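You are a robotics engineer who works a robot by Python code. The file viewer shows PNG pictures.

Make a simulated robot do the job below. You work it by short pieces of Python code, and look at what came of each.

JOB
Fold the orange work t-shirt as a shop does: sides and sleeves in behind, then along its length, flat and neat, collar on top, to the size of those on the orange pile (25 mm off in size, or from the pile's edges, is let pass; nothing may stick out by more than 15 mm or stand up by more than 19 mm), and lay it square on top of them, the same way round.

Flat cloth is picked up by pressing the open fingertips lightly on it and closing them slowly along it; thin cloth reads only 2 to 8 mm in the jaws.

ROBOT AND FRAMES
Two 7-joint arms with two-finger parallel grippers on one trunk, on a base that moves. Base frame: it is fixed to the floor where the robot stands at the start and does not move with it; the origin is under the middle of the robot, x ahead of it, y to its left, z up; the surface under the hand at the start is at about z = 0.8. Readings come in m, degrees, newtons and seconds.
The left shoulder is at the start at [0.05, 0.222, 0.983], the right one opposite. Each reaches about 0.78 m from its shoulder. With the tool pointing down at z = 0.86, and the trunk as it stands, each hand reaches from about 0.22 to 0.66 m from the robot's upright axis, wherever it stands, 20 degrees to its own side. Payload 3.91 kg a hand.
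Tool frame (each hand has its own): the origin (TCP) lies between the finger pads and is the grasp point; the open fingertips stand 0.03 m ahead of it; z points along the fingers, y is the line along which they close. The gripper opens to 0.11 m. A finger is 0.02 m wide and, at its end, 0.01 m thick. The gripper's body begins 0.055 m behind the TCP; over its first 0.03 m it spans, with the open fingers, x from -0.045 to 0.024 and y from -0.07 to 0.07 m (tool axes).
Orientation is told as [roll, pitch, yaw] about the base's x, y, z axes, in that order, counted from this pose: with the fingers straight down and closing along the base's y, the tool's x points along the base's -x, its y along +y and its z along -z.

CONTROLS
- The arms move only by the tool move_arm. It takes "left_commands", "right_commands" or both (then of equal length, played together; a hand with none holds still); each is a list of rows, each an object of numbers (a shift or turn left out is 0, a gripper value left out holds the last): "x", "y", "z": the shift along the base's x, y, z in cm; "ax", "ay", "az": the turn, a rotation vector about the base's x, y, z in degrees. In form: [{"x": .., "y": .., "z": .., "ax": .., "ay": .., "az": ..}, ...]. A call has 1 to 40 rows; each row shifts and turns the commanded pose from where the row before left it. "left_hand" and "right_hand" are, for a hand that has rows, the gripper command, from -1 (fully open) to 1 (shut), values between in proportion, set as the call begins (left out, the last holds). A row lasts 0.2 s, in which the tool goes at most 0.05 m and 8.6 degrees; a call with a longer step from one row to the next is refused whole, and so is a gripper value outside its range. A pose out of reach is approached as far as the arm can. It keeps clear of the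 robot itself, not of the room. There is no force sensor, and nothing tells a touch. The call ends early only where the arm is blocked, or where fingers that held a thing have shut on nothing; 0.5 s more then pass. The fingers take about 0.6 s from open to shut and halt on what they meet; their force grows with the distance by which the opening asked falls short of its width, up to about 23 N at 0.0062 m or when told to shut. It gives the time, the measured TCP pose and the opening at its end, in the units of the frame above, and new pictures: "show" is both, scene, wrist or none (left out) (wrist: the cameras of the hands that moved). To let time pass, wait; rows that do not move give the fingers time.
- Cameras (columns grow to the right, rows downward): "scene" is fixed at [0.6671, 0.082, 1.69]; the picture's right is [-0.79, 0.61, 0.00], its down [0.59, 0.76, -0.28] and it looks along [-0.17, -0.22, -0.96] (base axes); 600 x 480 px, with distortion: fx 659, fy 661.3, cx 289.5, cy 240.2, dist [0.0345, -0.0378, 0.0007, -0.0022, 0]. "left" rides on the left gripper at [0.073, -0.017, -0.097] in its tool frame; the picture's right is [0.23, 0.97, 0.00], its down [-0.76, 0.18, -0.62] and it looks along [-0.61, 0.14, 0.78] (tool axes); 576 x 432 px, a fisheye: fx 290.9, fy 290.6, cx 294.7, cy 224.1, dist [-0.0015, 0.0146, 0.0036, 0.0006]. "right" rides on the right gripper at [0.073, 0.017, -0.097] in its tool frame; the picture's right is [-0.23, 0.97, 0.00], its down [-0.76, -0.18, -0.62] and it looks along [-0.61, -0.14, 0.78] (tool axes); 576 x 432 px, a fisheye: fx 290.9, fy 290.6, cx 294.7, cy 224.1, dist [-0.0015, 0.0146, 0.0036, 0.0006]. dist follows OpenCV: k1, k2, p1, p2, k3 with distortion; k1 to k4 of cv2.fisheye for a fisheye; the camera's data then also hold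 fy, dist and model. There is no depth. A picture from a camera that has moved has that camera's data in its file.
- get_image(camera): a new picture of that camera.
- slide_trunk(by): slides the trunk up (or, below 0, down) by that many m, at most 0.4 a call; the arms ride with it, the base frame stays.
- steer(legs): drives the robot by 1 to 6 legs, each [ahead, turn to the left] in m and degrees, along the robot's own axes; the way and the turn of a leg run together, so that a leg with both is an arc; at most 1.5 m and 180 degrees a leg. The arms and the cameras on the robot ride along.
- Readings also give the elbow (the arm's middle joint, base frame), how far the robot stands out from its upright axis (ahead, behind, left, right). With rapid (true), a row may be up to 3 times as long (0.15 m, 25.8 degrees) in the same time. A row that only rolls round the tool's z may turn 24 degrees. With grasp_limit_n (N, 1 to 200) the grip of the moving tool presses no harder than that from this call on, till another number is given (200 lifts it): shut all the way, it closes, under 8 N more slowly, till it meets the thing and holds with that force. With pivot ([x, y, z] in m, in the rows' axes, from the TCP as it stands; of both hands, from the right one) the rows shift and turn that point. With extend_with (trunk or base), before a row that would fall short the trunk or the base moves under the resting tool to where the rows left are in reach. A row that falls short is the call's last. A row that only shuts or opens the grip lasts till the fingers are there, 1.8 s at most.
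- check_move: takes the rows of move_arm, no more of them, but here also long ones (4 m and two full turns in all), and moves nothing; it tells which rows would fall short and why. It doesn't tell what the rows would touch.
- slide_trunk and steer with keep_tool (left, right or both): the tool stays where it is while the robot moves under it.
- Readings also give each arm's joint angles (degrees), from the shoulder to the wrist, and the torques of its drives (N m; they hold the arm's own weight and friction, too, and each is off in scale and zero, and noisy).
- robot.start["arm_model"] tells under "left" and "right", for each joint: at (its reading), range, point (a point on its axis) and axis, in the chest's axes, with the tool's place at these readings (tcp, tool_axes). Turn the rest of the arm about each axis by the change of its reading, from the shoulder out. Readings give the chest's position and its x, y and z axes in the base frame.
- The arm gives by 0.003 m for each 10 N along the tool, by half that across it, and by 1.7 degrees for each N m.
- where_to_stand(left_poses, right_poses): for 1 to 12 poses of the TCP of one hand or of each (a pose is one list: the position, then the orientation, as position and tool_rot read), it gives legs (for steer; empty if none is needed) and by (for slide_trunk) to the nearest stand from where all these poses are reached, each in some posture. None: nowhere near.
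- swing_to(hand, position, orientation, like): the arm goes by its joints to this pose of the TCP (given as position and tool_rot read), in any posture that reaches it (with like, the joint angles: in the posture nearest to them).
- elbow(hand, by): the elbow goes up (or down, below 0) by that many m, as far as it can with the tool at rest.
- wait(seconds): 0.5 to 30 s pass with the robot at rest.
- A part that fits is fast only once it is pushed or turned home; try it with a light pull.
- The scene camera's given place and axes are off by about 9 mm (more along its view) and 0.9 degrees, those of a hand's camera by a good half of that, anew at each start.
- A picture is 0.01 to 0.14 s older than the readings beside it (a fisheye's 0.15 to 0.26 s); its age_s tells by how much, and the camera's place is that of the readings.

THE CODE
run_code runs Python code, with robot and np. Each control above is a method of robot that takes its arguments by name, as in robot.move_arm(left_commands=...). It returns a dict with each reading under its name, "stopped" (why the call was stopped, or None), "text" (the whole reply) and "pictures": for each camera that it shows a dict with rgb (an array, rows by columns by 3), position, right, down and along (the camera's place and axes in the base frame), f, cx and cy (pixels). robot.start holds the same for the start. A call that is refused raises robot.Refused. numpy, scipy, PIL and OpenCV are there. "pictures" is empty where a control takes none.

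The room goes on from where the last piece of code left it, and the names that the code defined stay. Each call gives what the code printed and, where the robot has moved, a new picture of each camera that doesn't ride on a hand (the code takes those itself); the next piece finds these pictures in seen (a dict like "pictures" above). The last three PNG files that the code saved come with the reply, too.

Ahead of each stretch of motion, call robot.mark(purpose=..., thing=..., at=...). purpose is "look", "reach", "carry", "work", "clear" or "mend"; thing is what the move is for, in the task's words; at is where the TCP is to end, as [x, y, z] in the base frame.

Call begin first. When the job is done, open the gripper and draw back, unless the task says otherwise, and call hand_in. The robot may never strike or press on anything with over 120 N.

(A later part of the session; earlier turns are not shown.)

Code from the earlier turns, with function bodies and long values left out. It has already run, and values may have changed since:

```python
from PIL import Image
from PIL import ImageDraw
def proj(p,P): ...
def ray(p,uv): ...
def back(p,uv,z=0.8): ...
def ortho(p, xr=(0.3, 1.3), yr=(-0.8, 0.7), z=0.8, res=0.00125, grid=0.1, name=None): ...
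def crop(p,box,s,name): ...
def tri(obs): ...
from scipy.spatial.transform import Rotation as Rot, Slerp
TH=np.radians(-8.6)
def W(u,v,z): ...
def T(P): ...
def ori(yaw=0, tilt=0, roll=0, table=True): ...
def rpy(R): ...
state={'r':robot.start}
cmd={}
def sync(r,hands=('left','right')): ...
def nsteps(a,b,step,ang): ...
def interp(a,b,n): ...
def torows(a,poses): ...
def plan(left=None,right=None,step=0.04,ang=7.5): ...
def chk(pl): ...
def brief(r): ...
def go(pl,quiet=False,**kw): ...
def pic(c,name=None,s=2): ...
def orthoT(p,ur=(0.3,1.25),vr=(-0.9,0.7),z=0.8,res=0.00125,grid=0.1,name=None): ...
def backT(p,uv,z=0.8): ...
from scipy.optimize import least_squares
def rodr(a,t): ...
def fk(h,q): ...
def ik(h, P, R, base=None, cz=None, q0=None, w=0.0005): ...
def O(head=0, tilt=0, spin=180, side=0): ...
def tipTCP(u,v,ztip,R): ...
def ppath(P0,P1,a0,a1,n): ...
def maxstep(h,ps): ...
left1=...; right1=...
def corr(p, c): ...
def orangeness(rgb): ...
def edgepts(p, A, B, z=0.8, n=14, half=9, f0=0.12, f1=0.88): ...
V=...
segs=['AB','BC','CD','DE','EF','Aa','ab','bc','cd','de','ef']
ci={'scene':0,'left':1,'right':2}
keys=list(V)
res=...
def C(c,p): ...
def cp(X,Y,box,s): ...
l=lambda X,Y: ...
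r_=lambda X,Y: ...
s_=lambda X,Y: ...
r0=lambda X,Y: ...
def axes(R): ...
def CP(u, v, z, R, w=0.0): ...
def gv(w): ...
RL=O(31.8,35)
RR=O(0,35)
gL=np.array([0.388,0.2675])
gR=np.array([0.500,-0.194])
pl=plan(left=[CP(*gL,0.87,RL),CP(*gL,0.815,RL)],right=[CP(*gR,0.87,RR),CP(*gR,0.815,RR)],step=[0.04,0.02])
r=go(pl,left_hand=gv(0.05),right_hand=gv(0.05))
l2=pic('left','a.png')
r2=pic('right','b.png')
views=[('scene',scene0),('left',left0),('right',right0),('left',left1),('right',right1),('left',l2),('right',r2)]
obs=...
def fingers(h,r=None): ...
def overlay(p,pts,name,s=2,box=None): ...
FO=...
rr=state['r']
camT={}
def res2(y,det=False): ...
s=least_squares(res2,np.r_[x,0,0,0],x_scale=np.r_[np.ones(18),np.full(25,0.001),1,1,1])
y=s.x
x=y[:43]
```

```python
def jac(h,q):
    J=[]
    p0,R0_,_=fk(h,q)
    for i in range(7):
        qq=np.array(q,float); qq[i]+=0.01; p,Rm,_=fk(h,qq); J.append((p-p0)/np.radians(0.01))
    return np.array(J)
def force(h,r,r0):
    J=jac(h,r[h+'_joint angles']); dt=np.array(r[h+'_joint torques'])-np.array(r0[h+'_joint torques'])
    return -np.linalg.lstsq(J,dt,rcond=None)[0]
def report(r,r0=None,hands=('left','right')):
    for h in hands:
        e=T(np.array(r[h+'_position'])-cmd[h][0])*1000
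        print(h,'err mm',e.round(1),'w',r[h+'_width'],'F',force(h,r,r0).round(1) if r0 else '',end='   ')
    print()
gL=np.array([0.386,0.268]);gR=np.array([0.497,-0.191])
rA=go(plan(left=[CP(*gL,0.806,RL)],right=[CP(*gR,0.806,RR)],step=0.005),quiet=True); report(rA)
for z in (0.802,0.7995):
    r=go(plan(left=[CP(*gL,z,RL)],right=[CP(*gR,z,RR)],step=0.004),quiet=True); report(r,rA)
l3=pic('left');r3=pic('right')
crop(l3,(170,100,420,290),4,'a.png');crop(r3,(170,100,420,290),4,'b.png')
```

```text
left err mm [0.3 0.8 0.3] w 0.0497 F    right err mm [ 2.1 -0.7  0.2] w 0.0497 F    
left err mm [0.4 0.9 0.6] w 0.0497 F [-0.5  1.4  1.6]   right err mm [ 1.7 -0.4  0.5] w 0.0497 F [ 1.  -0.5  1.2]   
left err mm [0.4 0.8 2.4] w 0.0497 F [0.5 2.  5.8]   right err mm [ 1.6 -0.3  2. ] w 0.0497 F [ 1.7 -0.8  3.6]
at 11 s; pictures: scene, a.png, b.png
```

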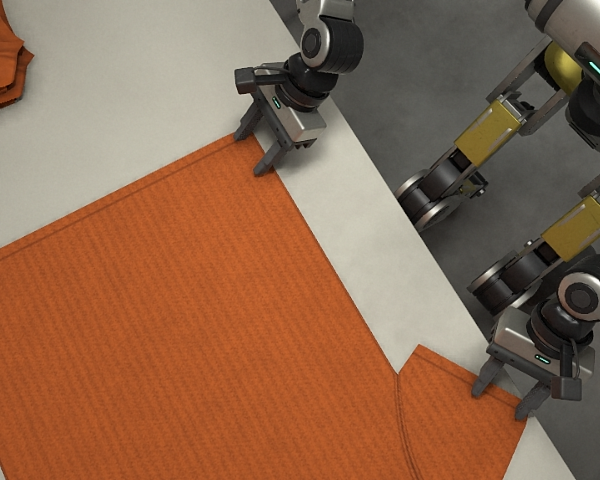

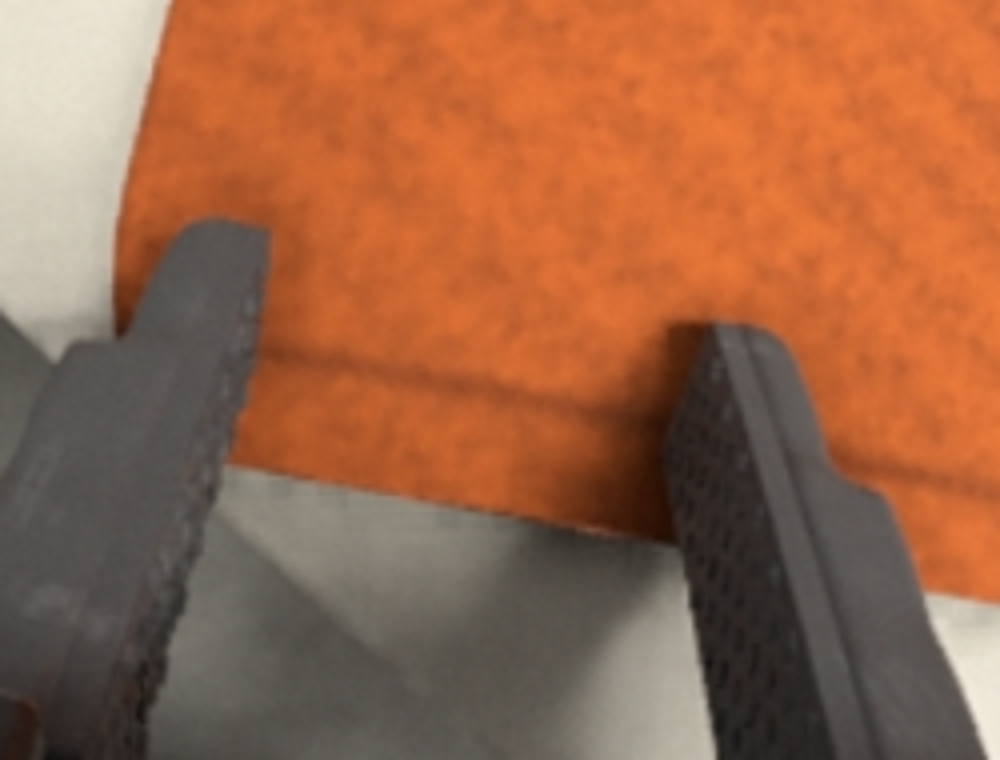

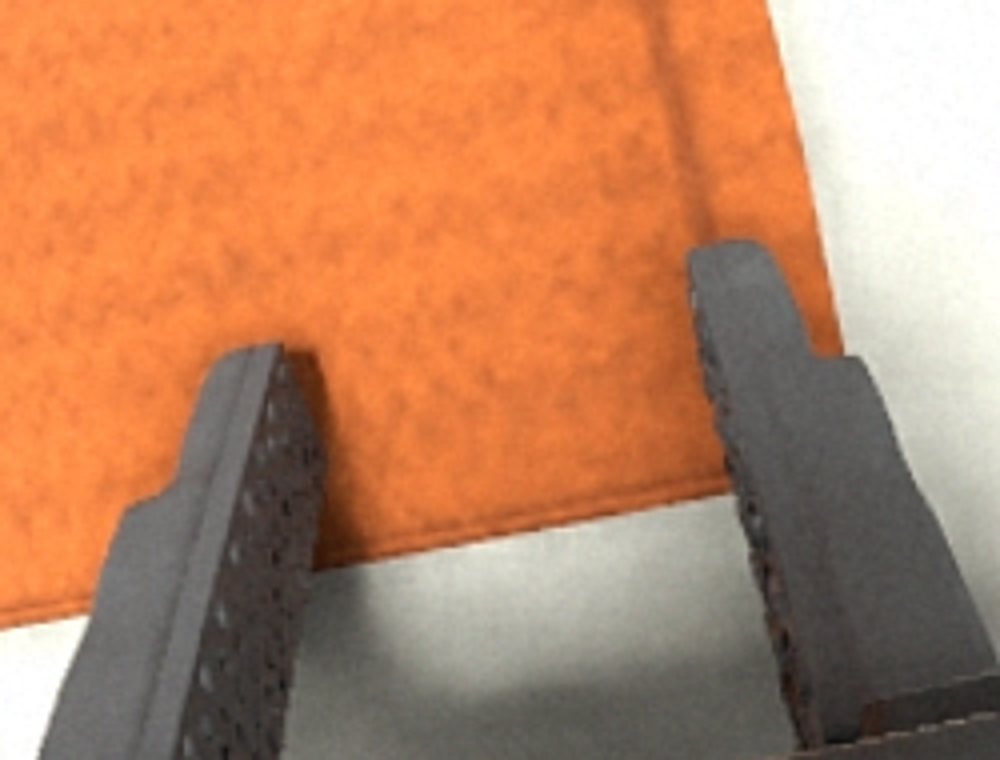

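```python
hdir=np.array([-0.527,0.85])
gL2=gL-0.008*hdir; gR2=gR+np.array([0,0.018])
pl={'left':interp(cmd['left'],CP(*gL2,0.7995,RL),7),'right':interp(cmd['right'],CP(*gR2,0.7995,RR),7)}
robot.mark(purpose='work',thing='pinch the near sleeve and hem corner',at=pl['left'][-1][0].tolist())
r=go(pl,left_hand=1,right_hand=1,grasp_limit_n=7,quiet=True); report(r,rA); print(r['time_s'])
l3=pic('left','a.png');r3=pic('right','b.png')
```

```text
left err mm [1.1 0.7 2.7] w 0.0042 F [-0.8  0.1  3.9]   right err mm [ 1.6 -0.5  1.9] w 0.0042 F [2.3 0.7 3.9]   
14.4
at 14 s; pictures: scene, a.png, b.png
```

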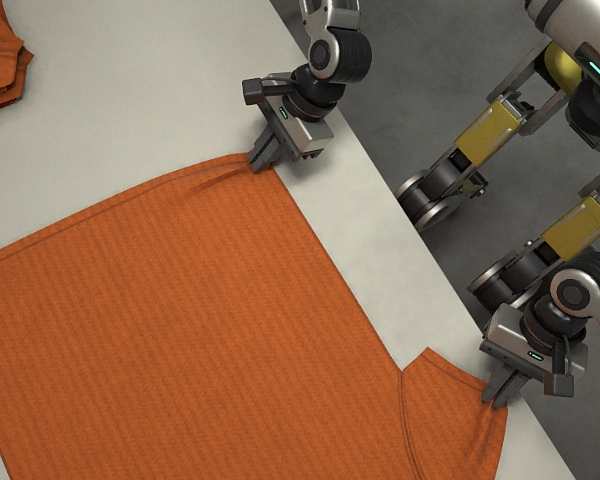

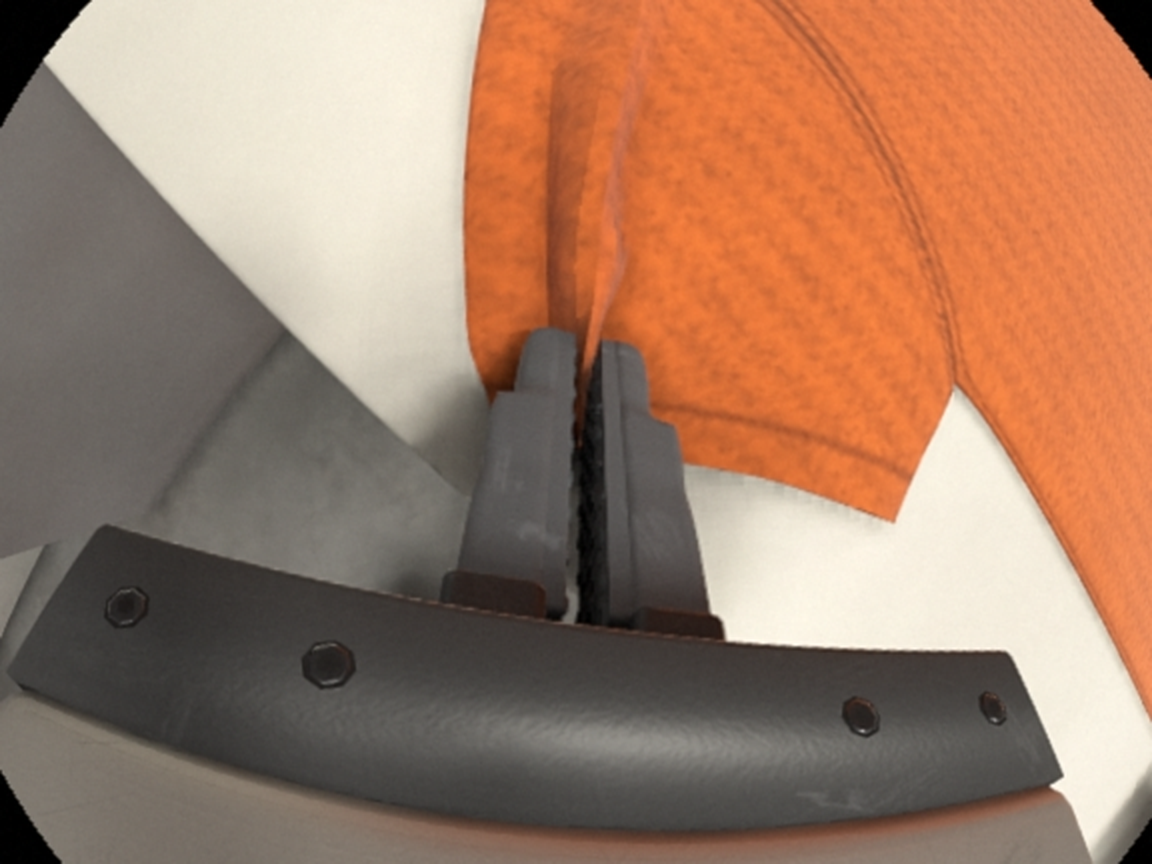

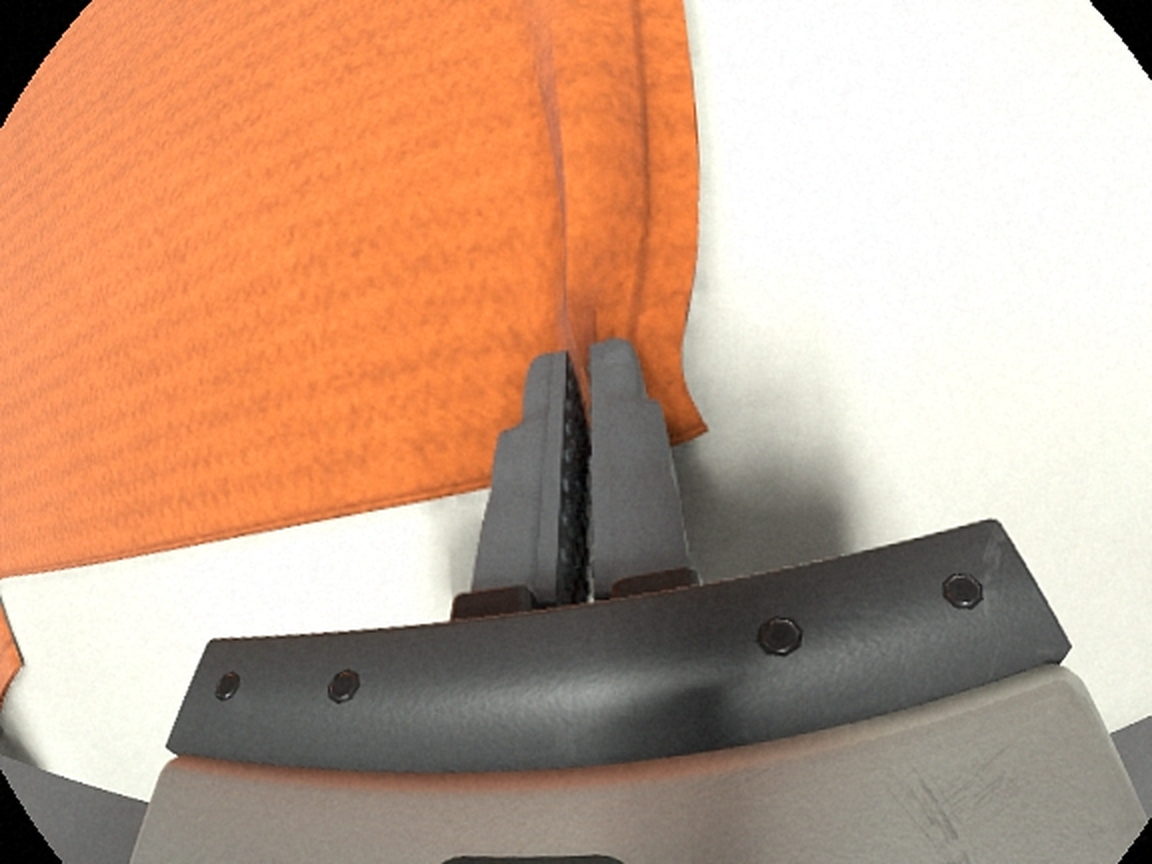

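```python
def TP(u,v,z,R,d=0.024):
    # TCP so that the point d ahead of the TCP (the pinch) is at (u,v,z)
    return (W(u,v,z)-d*axes(R)[:,2],R)
def pinchpos(h,d=0.024): return T(cmd[h][0]+d*axes(cmd[h][1])[:,2])
print(pinchpos('left'),pinchpos('right'))
pl=plan(left=[TP(0.39,0.262,0.85,O(28,25)),TP(0.345,0.27,0.90,O(20,10))],right=[TP(0.497,-0.173,0.835,O(0,25)),TP(0.435,-0.175,0.86,O(0,10))],step=0.015)
chk(pl)
robot.mark(purpose='work',thing='draw the t-shirt nearer and fold its near side in',at=pl['left'][-1][0].tolist())
r=go(pl,grasp_limit_n=20)
l3=pic('left','a.png');r3=pic('right','b.png')
```

```text
[0.39425304 0.26370307 0.81015068] [ 0.50175006 -0.173       0.81015068]
8 rows: every row is in reach
t 16.6 stopped None base [-0.0005, -0.0004, -0.0] chest z 0.9819
  left uvz [0.3417 0.2689 0.9247] rot [0.1, 10.0, -168.5] w 0.0039 q [134.1, 54.1, -113.9, 121.0, -71.8, 85.9, 73.2] tq [6.07, -4.89, 5.53, -3.64, -0.2, 0.27, -0.07]
  right uvz [ 0.4332 -0.1754  0.8851] rot [-0.1, 9.8, 171.6] w 0.0036 q [125.9, 57.7, -113.9, 118.8, -79.4, 83.5, 65.8] tq [8.78, -2.56, 6.47, -2.49, -0.25, 0.04, 0.02]
at 17 s; pictures: scene, a.png, b.png
```

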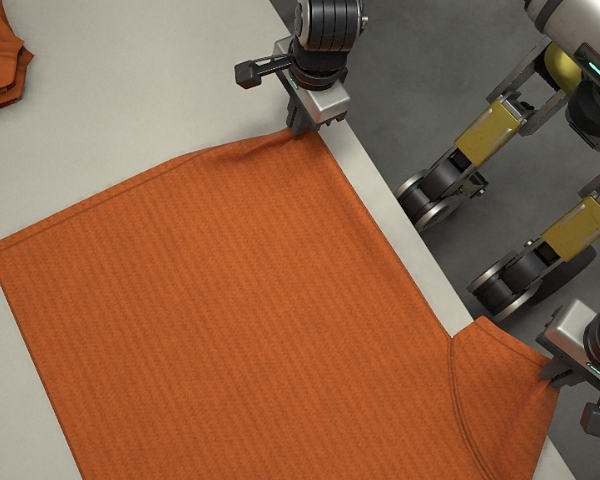

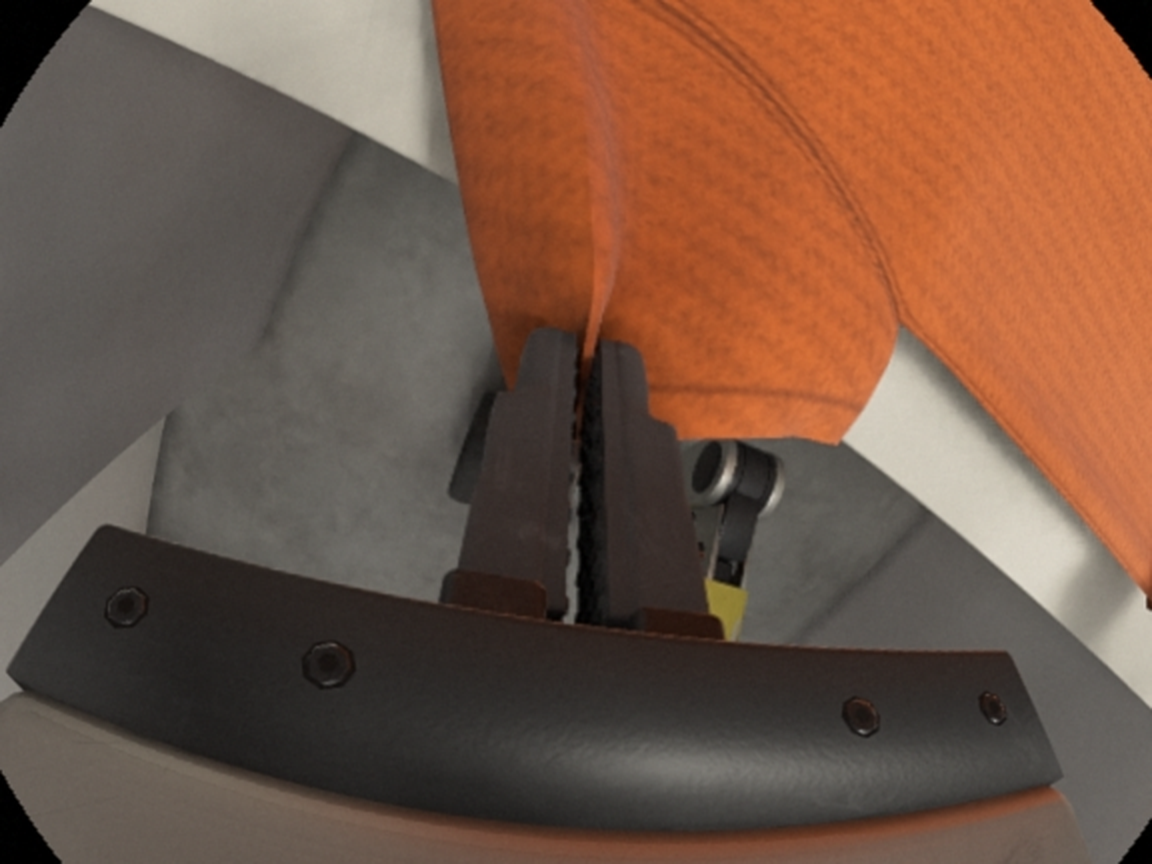

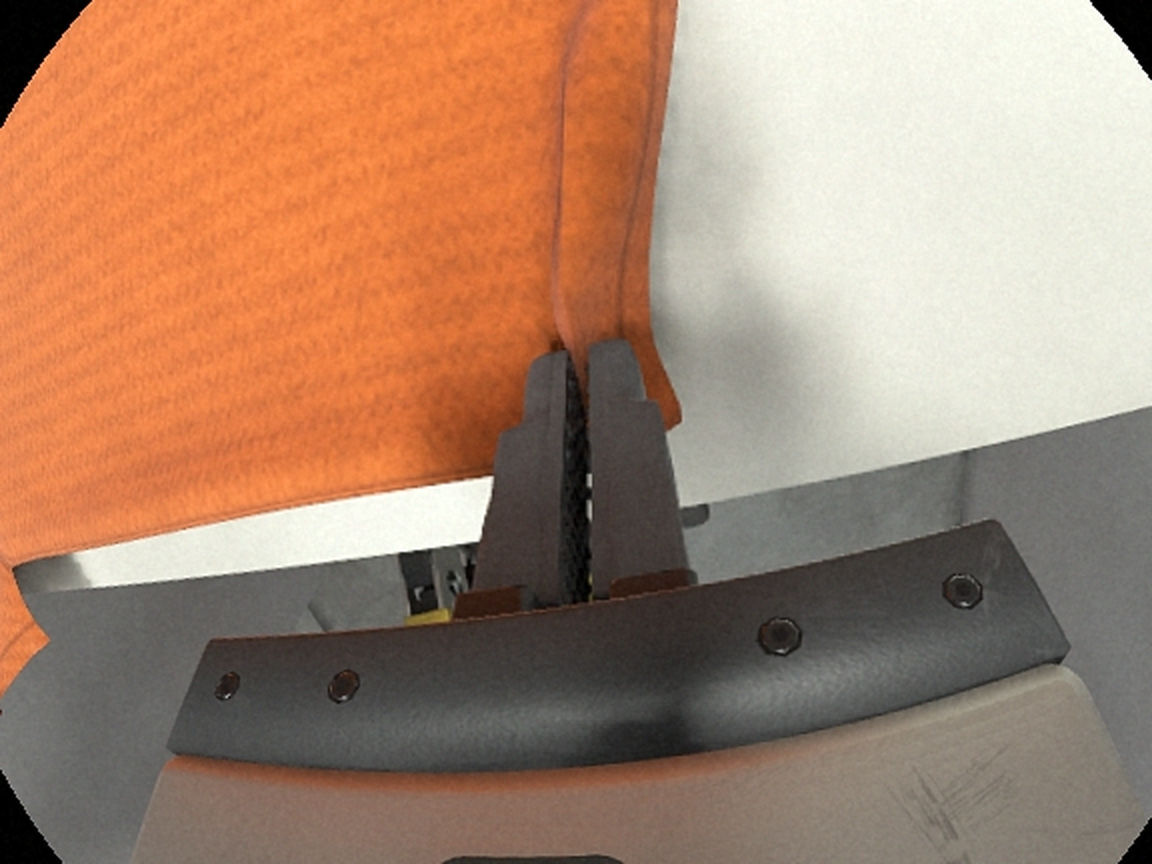

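```python
def cpic(c,name=None,s=2): return C(c,pic(c,name,s))
sc=cpic('scene')
orthoT(sc,(0.25,1.05),(-0.55,0.45),z=0.804,res=0.001,grid=0.05,name='a.png')
def faredge(sc,u0,vs=(-0.2,0.1)):
    e=edgepts(sc,(u0,vs[0]),(u0,vs[1]),z=0.804,n=20,half=25,f0=0,f1=1)
    if len(e)<3: return None
    P=backT(sc,e,0.804); k=np.polyfit(P[:,1],P[:,0],1); return k,P[[0,-1]].round(3)
print(faredge(sc,0.91))
L3=C('left',l3)
print(backT(L3,np.array([(148,533),(163,418),(262,350),(358,135)])/2,0.0))
print(backT(C('right',r3),np.array([(965,520),(970,455)])/2,0.0))
```

```text
(array([0.01975339, 0.89679915]), array([[ 0.894, -0.12 ,  0.804],
       [ 0.898,  0.07 ,  0.804]]))
[[-0.87424348  0.82101864  0.        ]
 [-0.49248789  0.83254868  0.        ]
 [-0.20670723  0.64362495  0.        ]
 [ 0.25527711  0.64016206  0.        ]]
[[-0.42922441 -0.87573137  0.        ]
 [-0.24072736 -0.86349486  0.        ]]
at 17 s; pictures: a.png
```

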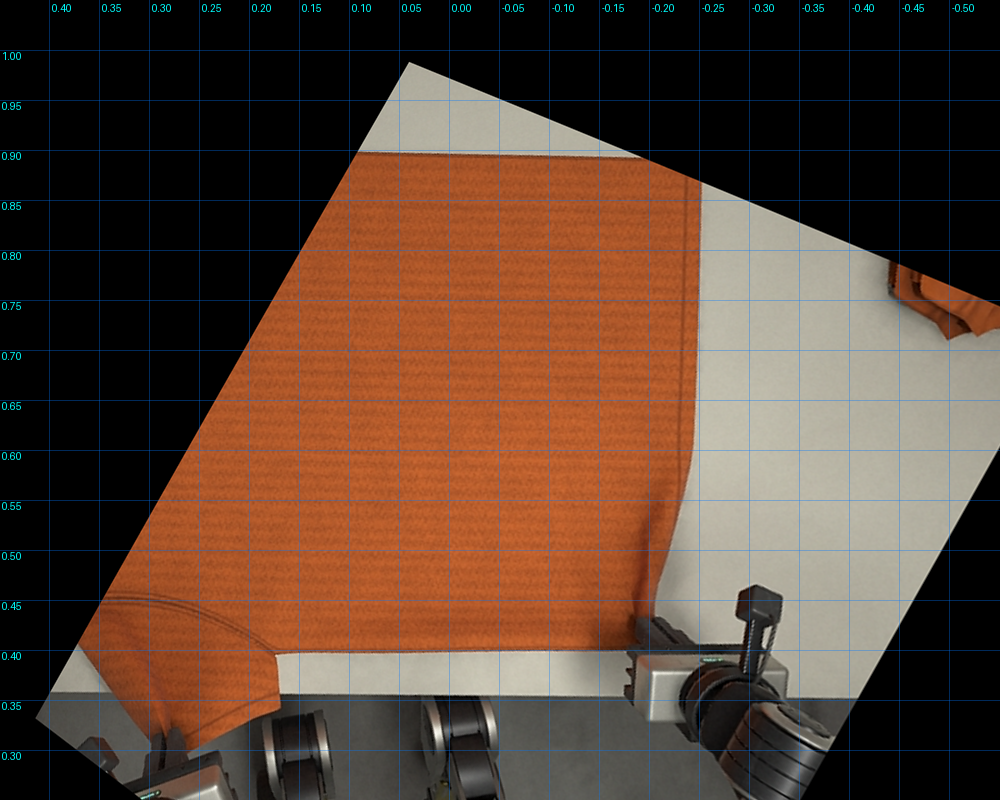

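```python
pl=plan(left=[TP(0.275,0.275,0.965,O(10,-5))],right=[TP(0.352,-0.175,0.90,O(0,-5))],step=0.015)
chk(pl)
robot.mark(purpose='work',thing='draw the t-shirt nearer and fold its near side in',at=pl['left'][-1][0].tolist())
r=go(pl)
sc=cpic('scene');orthoT(sc,(0.15,0.95),(-0.55,0.45),z=0.804,res=0.001,grid=0.05,name='a.png')
print(faredge(sc,0.785,(-0.22,0.15)))
l3=cpic('left','b.png');r3=cpic('right','c.png')
```

```text
7 rows: every row is in reach
t 18.9 stopped None base [-0.0005, -0.0004, -0.0] chest z 0.9825
  left uvz [0.2779 0.2756 0.9895] rot [0.1, -5.3, -178.5] w 0.0039 q [140.5, 56.7, -109.1, 115.9, -50.9, 102.8, 60.1] tq [5.61, -5.87, 5.59, -4.85, -0.07, 0.47, -0.26]
  right uvz [ 0.3568 -0.1756  0.925 ] rot [0.2, -4.9, 171.7] w 0.0036 q [131.8, 58.8, -110.5, 121.5, -59.6, 95.0, 68.2] tq [7.52, -2.42, 5.54, -3.38, 0.05, 0.07, -0.06]
(array([0.02663294, 0.78781195]), array([[ 0.782, -0.22 ,  0.804],
       [ 0.792,  0.13 ,  0.804]]))
at 20 s; pictures: scene, a.png, b.png, c.png
```

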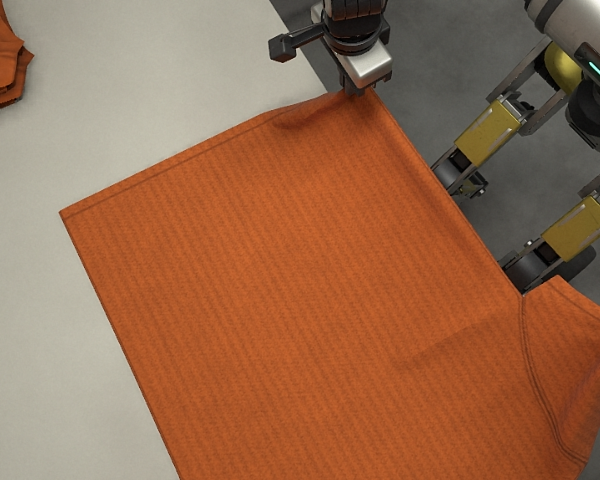

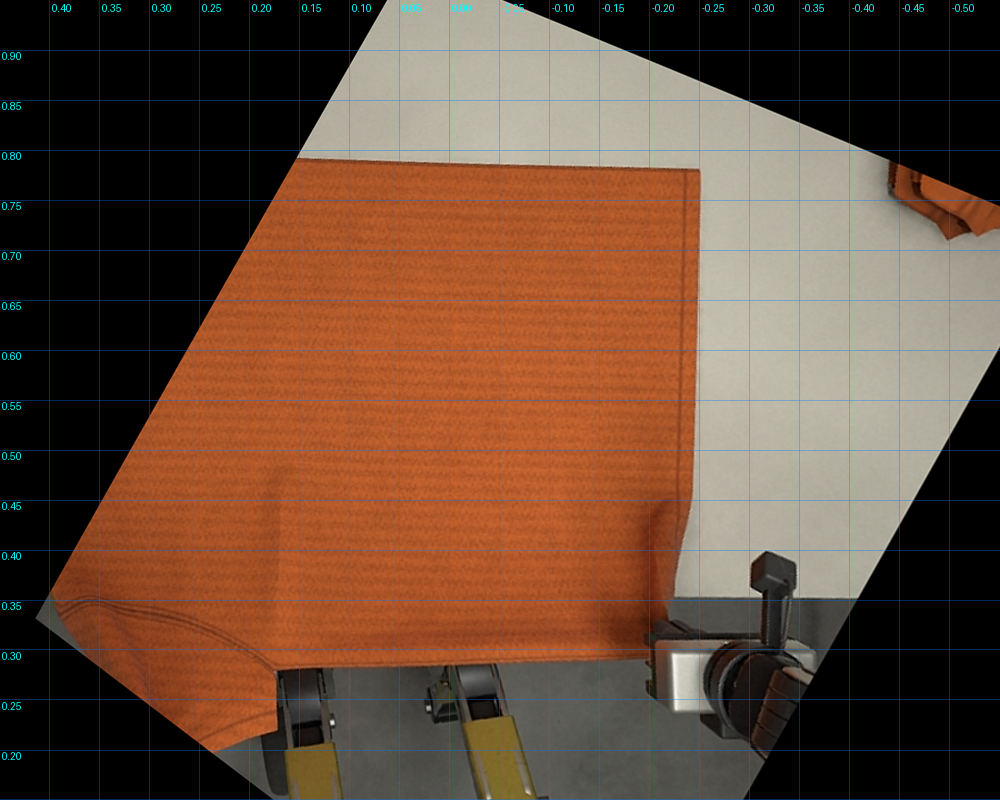

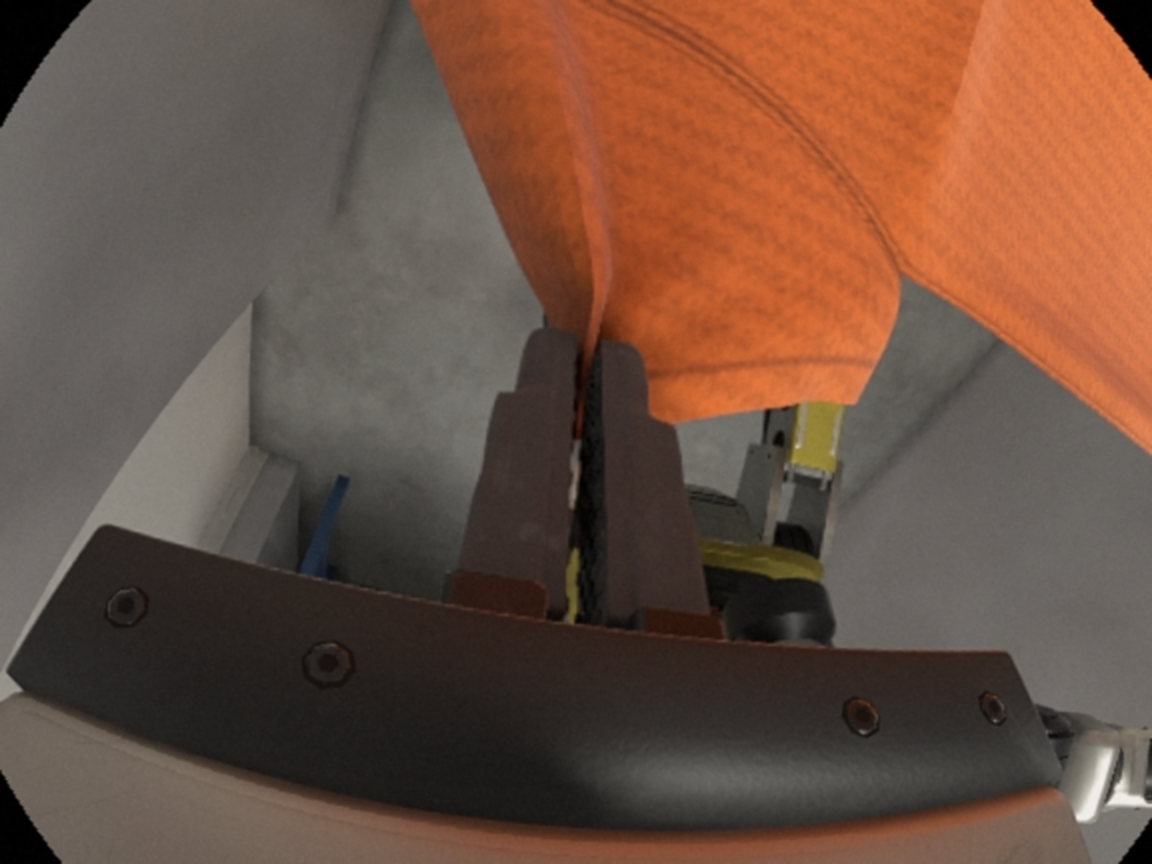

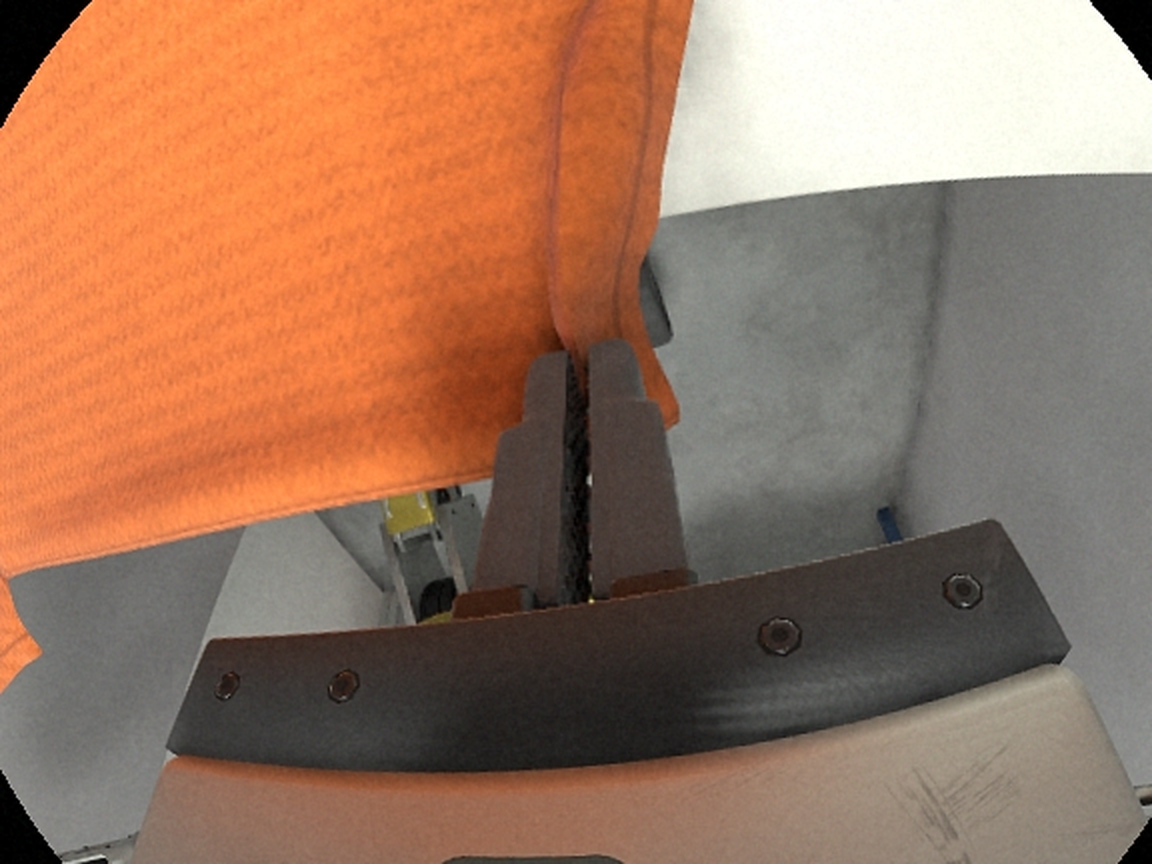

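```python
print(backT(l3,np.array([(343,478),(252,448),(300,465),(252,300)])/2,0.0).round(2),backT(r3,np.array([(884,510),(895,500)])/2,0.0).round(2))
def baseT(u,v,hd=0): P=W(u,v,0); return (P[0],P[1],hd+np.degrees(TH))
def ikT(h,pose,b,cz,q0=None):
    q,ep,er=ik(h,*pose,base=b,cz=cz,q0=q0); e=fk(h,q)[2][3]
    B=Rot.from_euler('z',b[2],degrees=True).as_matrix(); e=T(B@e+np.array([b[0],b[1],cz]))
    return f'{h[0]} q{q.astype(int).tolist()} err {ep},{er} elbow {e.round(2).tolist()}'
b0=(0,0,0)
for cz in (1.08,1.14,1.2):
    print(cz)
    print(ikT('left',cmd['left'],b0,cz),ikT('right',cmd['right'],b0,cz))
    print(ikT('left',TP(0.48,0.265,0.96,O(-12,-22)),b0,cz),ikT('right',TP(0.43,-0.18,0.882,O(0,-25)),b0,cz))
    b=baseT(0.2,0.015)
    print(ikT('left',TP(0.48,0.265,0.96,O(-12,-22)),b,cz),ikT('right',TP(0.43,-0.18,0.882,O(0,-25)),b,cz))
    print(ikT('left',TP(0.585,0.26,0.84,O(-32,-42)),b,cz),ikT('right',TP(0.465,-0.183,0.84,O(0,-42)),b,cz))
```

```text
[[-0.97  0.53  0.  ]
 [-0.97  0.82  0.  ]
 [-0.97  0.66  0.  ]
 [-0.46  0.83  0.  ]] [[-1.01 -0.82  0.  ]
 [-0.97 -0.85  0.  ]]
1.08
l q[132, 61, -116, 127, -63, 91, 62] err 0.0,0.0 elbow [0.1, 0.49, 1.18] r q[121, 61, -118, 128, -74, 82, 71] err 0.0,0.0 elbow [0.26, -0.44, 1.15]
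l q[108, 16, -114, 50, -61, 109, 9] err 0.0,0.0 elbow [0.28, 0.33, 1.16] r q[108, 46, -117, 91, -59, 93, 48] err 0.0,0.0 elbow [0.32, -0.38, 1.14]
l q[127, 59, -117, 122, -55, 101, 47] err 0.0,0.0 elbow [0.39, 0.48, 1.17] r q[115, 55, -119, 133, -61, 83, 69] err 0.0,0.0 elbow [0.42, -0.44, 1.15]
l q[100, 29, -122, 83, -65, 105, 15] err 0.0,0.0 elbow [0.52, 0.37, 1.12] r q[101, 46, -120, 110, -54, 90, 55] err 0.0,0.0 elbow [0.47, -0.41, 1.11]
1.14
l q[125, 62, -120, 130, -73, 83, 64] err 0.0,0.0 elbow [0.11, 0.5, 1.22] r q[113, 60, -122, 128, -83, 75, 72] err 0.0,0.0 elbow [0.27, -0.44, 1.19]
l q[103, 17, -116, 52, -63, 102, 10] err 0.0,0.0 elbow [0.29, 0.34, 1.2] r q[101, 45, -119, 90, -63, 86, 46] err 0.0,0.0 elbow [0.33, -0.38, 1.17]
l q[121, 59, -122, 124, -64, 93, 47] err 0.0,0.0 elbow [0.4, 0.48, 1.22] r q[106, 53, -123, 131, -71, 76, 69] err 0.0,0.0 elbow [0.44, -0.43, 1.18]
l q[93, 26, -124, 78, -68, 100, 13] err 0.0,0.0 elbow [0.52, 0.35, 1.14] r q[93, 43, -122, 106, -59, 84, 52] err 0.0,0.0 elbow [0.48, -0.4, 1.14]
1.2
l q[116, 61, -125, 130, -83, 75, 65] err 0.0,0.0 elbow [0.12, 0.5, 1.26] r q[104, 57, -126, 126, -93, 68, 74] err 0.0,0.0 elbow [0.29, -0.42, 1.23]
l q[97, 16, -118, 52, -64, 96, 10] err 0.0,0.0 elbow [0.29, 0.33, 1.23] r q[94, 43, -120, 86, -65, 80, 44] err 0.0,0.0 elbow [0.34, -0.37, 1.21]
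l q[113, 57, -126, 124, -72, 85, 47] err 0.0,0.0 elbow [0.42, 0.48, 1.26] r q[97, 50, -126, 127, -80, 70, 68] err 0.0,0.0 elbow [0.45, -0.42, 1.21]
l q[86, 23, -126, 70, -71, 94, 11] err 0.0,0.0 elbow [0.53, 0.34, 1.17] r q[85, 40, -123, 99, -63, 79, 48] err 0.0,0.0 elbow [0.49, -0.39, 1.17]
at 20 s; pictures: none, as the robot has not moved
```

```python
robot.mark(purpose='work',thing='fold the near side and sleeve in',at=W(0.58,0.26,0.86).tolist())
r=robot.slide_trunk(by=0.12,keep_tool='both'); state['r']=r; report(r); print(r['stopped'])
sync(r)
pl=plan(left=[TP(0.34,0.272,0.985,O(3,-12)),TP(0.41,0.268,0.985,O(-5,-18)),TP(0.48,0.265,0.955,O(-14,-24))],
        right=[TP(0.378,-0.177,0.898,O(0,-13)),TP(0.405,-0.179,0.893,O(0,-20)),TP(0.43,-0.181,0.88,O(0,-27))],step=0.02)
c=chk(pl)
if 'fall short' not in c['text']:
    r=go(pl)
    l3=cpic('left','b.png');r3=cpic('right','c.png')
```

```text
left err mm [ 1.2  0.2 -0. ] w 0.0039 F    right err mm [ 2.2 -0.7 -0.1] w 0.0036 F    
None
12 rows: every row is in reach
t 25.1 stopped None base [-0.0005, -0.0004, -0.0] chest z 1.1032
  left uvz [0.4884 0.2629 0.9769] rot [-0.2, -23.9, 157.7] w 0.0039 q [104.9, 15.3, -114.7, 49.2, -62.7, 108.2, 7.6] tq [11.72, 0.46, 4.41, -3.12, 0.01, 0.58, -0.09]
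  right uvz [ 0.4406 -0.1802  0.9024] rot [-0.2, -26.7, 171.4] w 0.0036 q [105.1, 44.9, -118.1, 89.1, -58.9, 91.3, 45.8] tq [11.62, -0.73, 6.12, -1.61, 0.12, 0.27, -0.09]
at 26 s; pictures: scene, b.png, c.png
```

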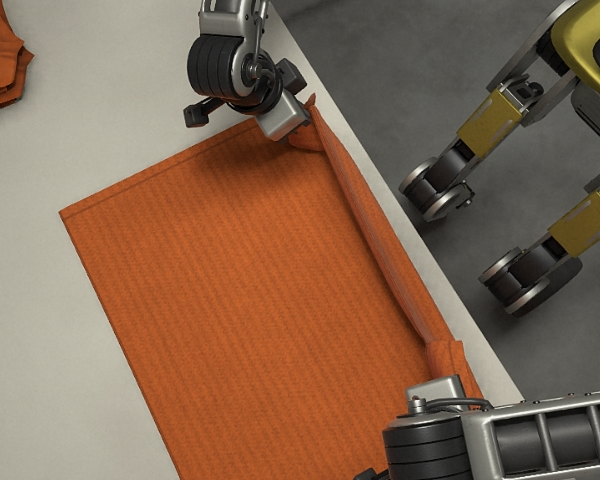

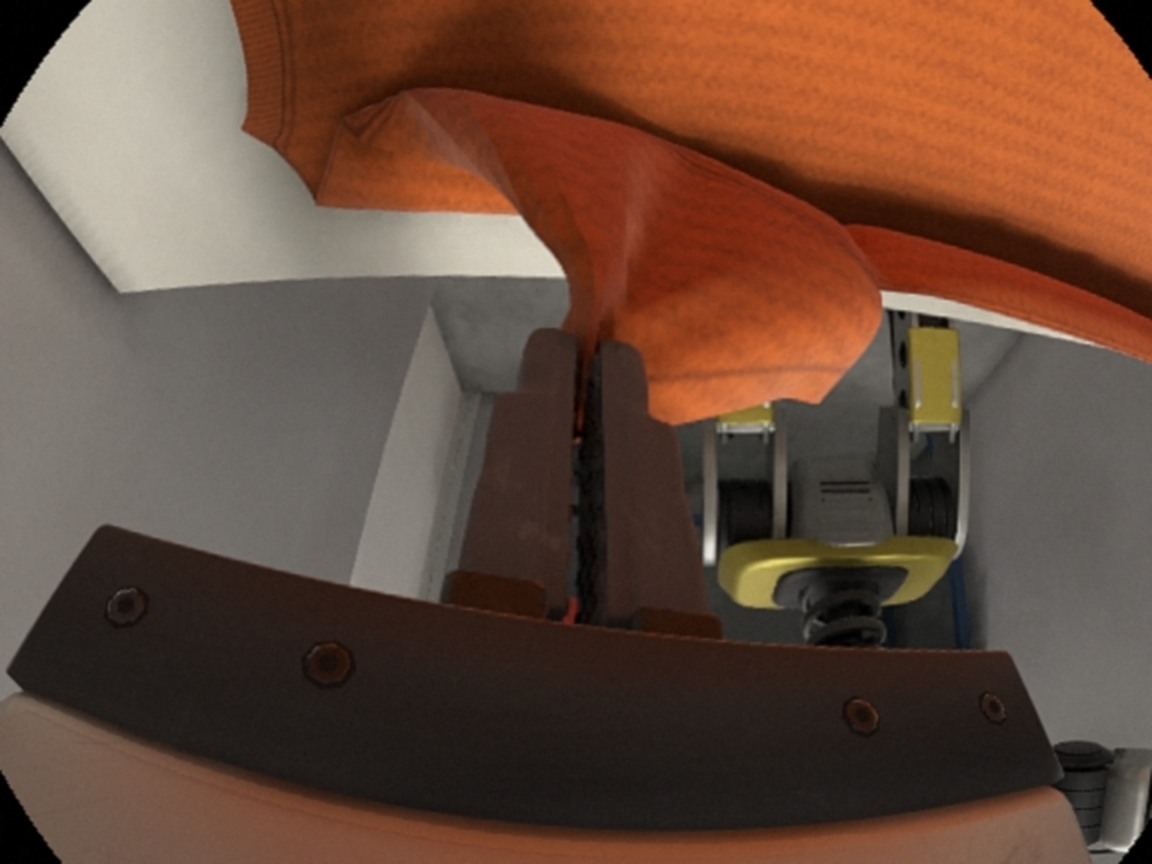

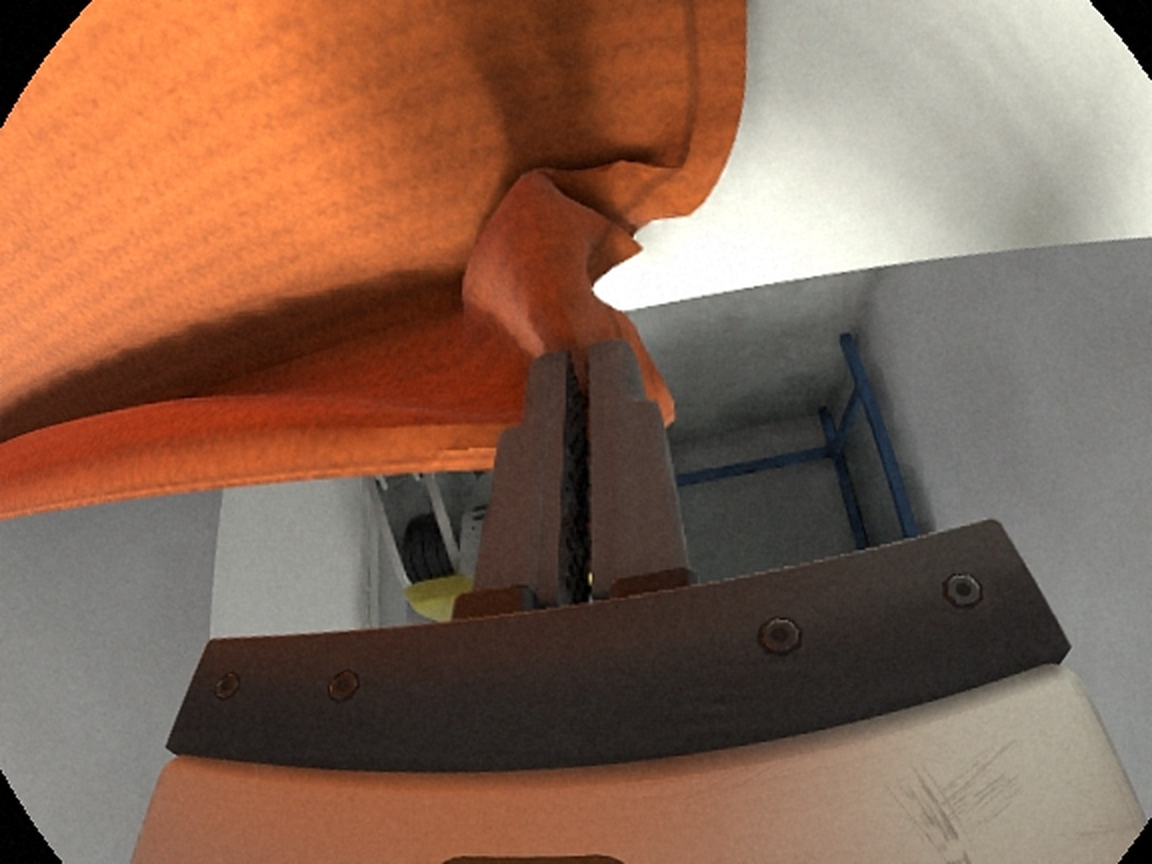

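```python
sc=cpic('scene')
crop(sc,(440,0,600,260),4,'a.png');crop(l3,(340,150,500,330),5,'b.png')
for a,b in [((488,88),(968,412)),((584,190),(786,422)),((553,40),(958,548)),((487,94),(958,424)),((461,139),(957,329))]:
    X,e=tri([(sc,a),(l3,(b[0]/2,b[1]/2))]); print(X.round(3),e)
```

```text
[ 0.034 -0.166  0.657] [array([-1.1, -0.2]), array([-0.6,  0.3])]
[0.052 0.074 0.681] [array([-0.3, -0.1]), array([-0.2,  0. ])]
[ 0.004 -0.127  0.821] [array([-2.6, -0.7]), array([-1.5,  0.6])]
[ 0.054 -0.146  0.683] [array([3.7, 0.9]), array([ 2.4, -1. ])]
[ 0.105 -0.14   0.588] [array([-3.5, -0.5]), array([-2.2,  1.3])]
at 26 s; pictures: a.png, b.png
```

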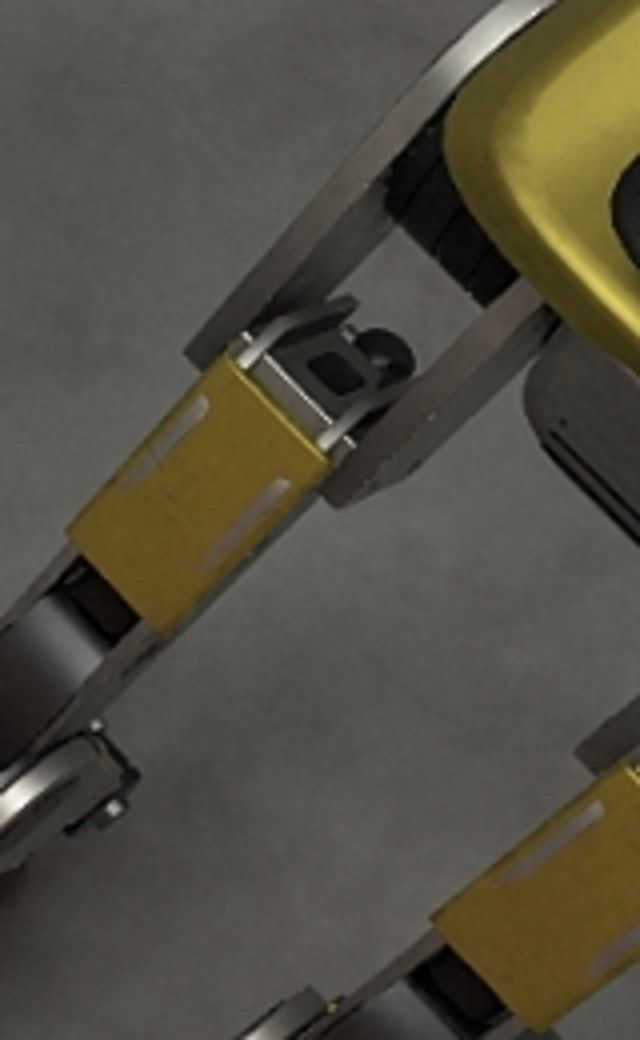

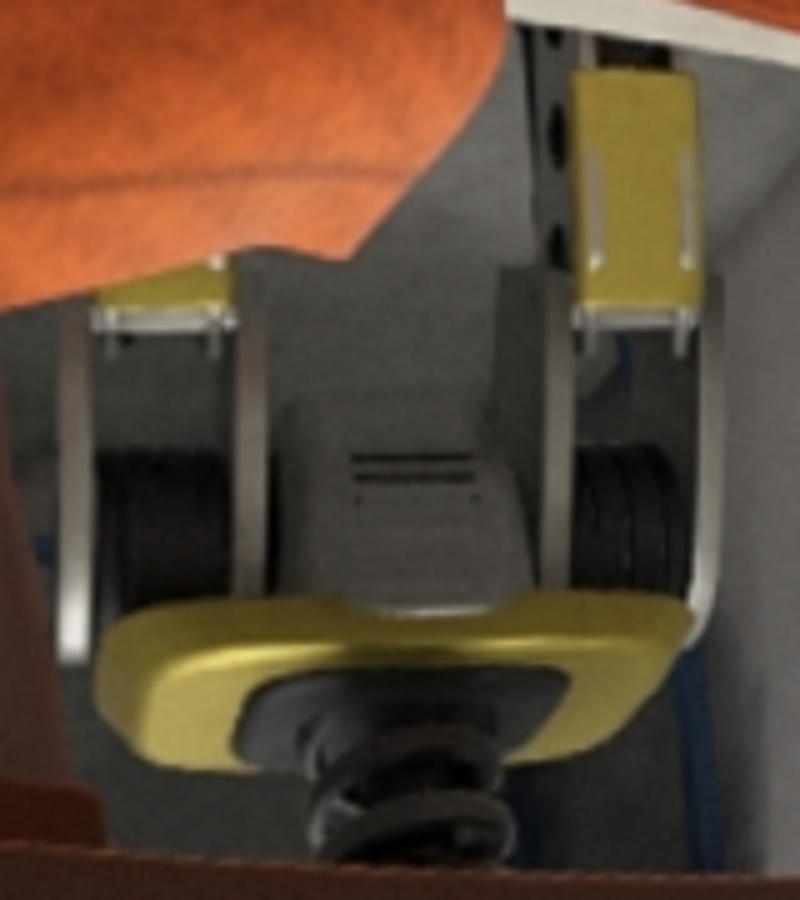

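```python
b=baseT(0.235,0.018)
print(ikT('left',cmd['left'],b,1.103),ikT('right',cmd['right'],b,1.103))
r=robot.steer(legs=[[0.235,-8.6]],keep_tool='both'); state['r']=r; report(r); brief(r); print(r['text'][:300])
print(T(np.r_[r['robot x, y, heading'][:2],0]))
sync(r)
l3=cpic('left','b.png');r3=cpic('right','c.png')
```

```text
l q[122, 62, -115, 130, -58, 99, 51] err 0.0,0.0 elbow [0.42, 0.49, 1.18] r q[110, 58, -120, 138, -66, 81, 72] err 0.0,0.0 elbow [0.45, -0.45, 1.15]
left err mm [-6.6 -0.5  0.2] w 0.0039 F    right err mm [-6.3  0.1  0.6] w 0.0036 F    
t 31.2 stopped None base [0.2255, -0.0176, -8.5] chest z 1.1028
  left uvz [0.4828 0.2621 0.9771] rot [-0.1, -23.9, 157.2] w 0.0039 q [125.4, 60.6, -119.0, 129.9, -57.4, 97.2, 49.4] tq [5.18, -4.82, 5.16, -2.32, 0.17, 0.47, -0.14]
  right uvz [ 0.4346 -0.1809  0.902 ] rot [-0.1, -26.8, 171.1] w 0.0036 q [111.7, 57.7, -121.6, 138.5, -65.4, 79.7, 71.9] tq [7.36, -1.73, 4.82, -0.21, 0.32, 0.15, -0.03]
time_s: 31.2
left_position: [0.5166, 0.187, 0.9771]
left_tool_rot: [-0.1, -23.9, 157.2]
left_width: 0.0039
left_joint angles: [125.4, 60.6, -119.0, 129.9, -57.4, 97.2, 49.4]
left_joint torques: [5.18, -4.82, 5.16, -2.32, 0.17, 0.47, -0.14]
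left_elbow: [0.483, 0.423, 1.188]
right_position: [0.4027, -
[0.22559639 0.01631811 0.        ]
at 32 s; pictures: scene, b.png, c.png
```

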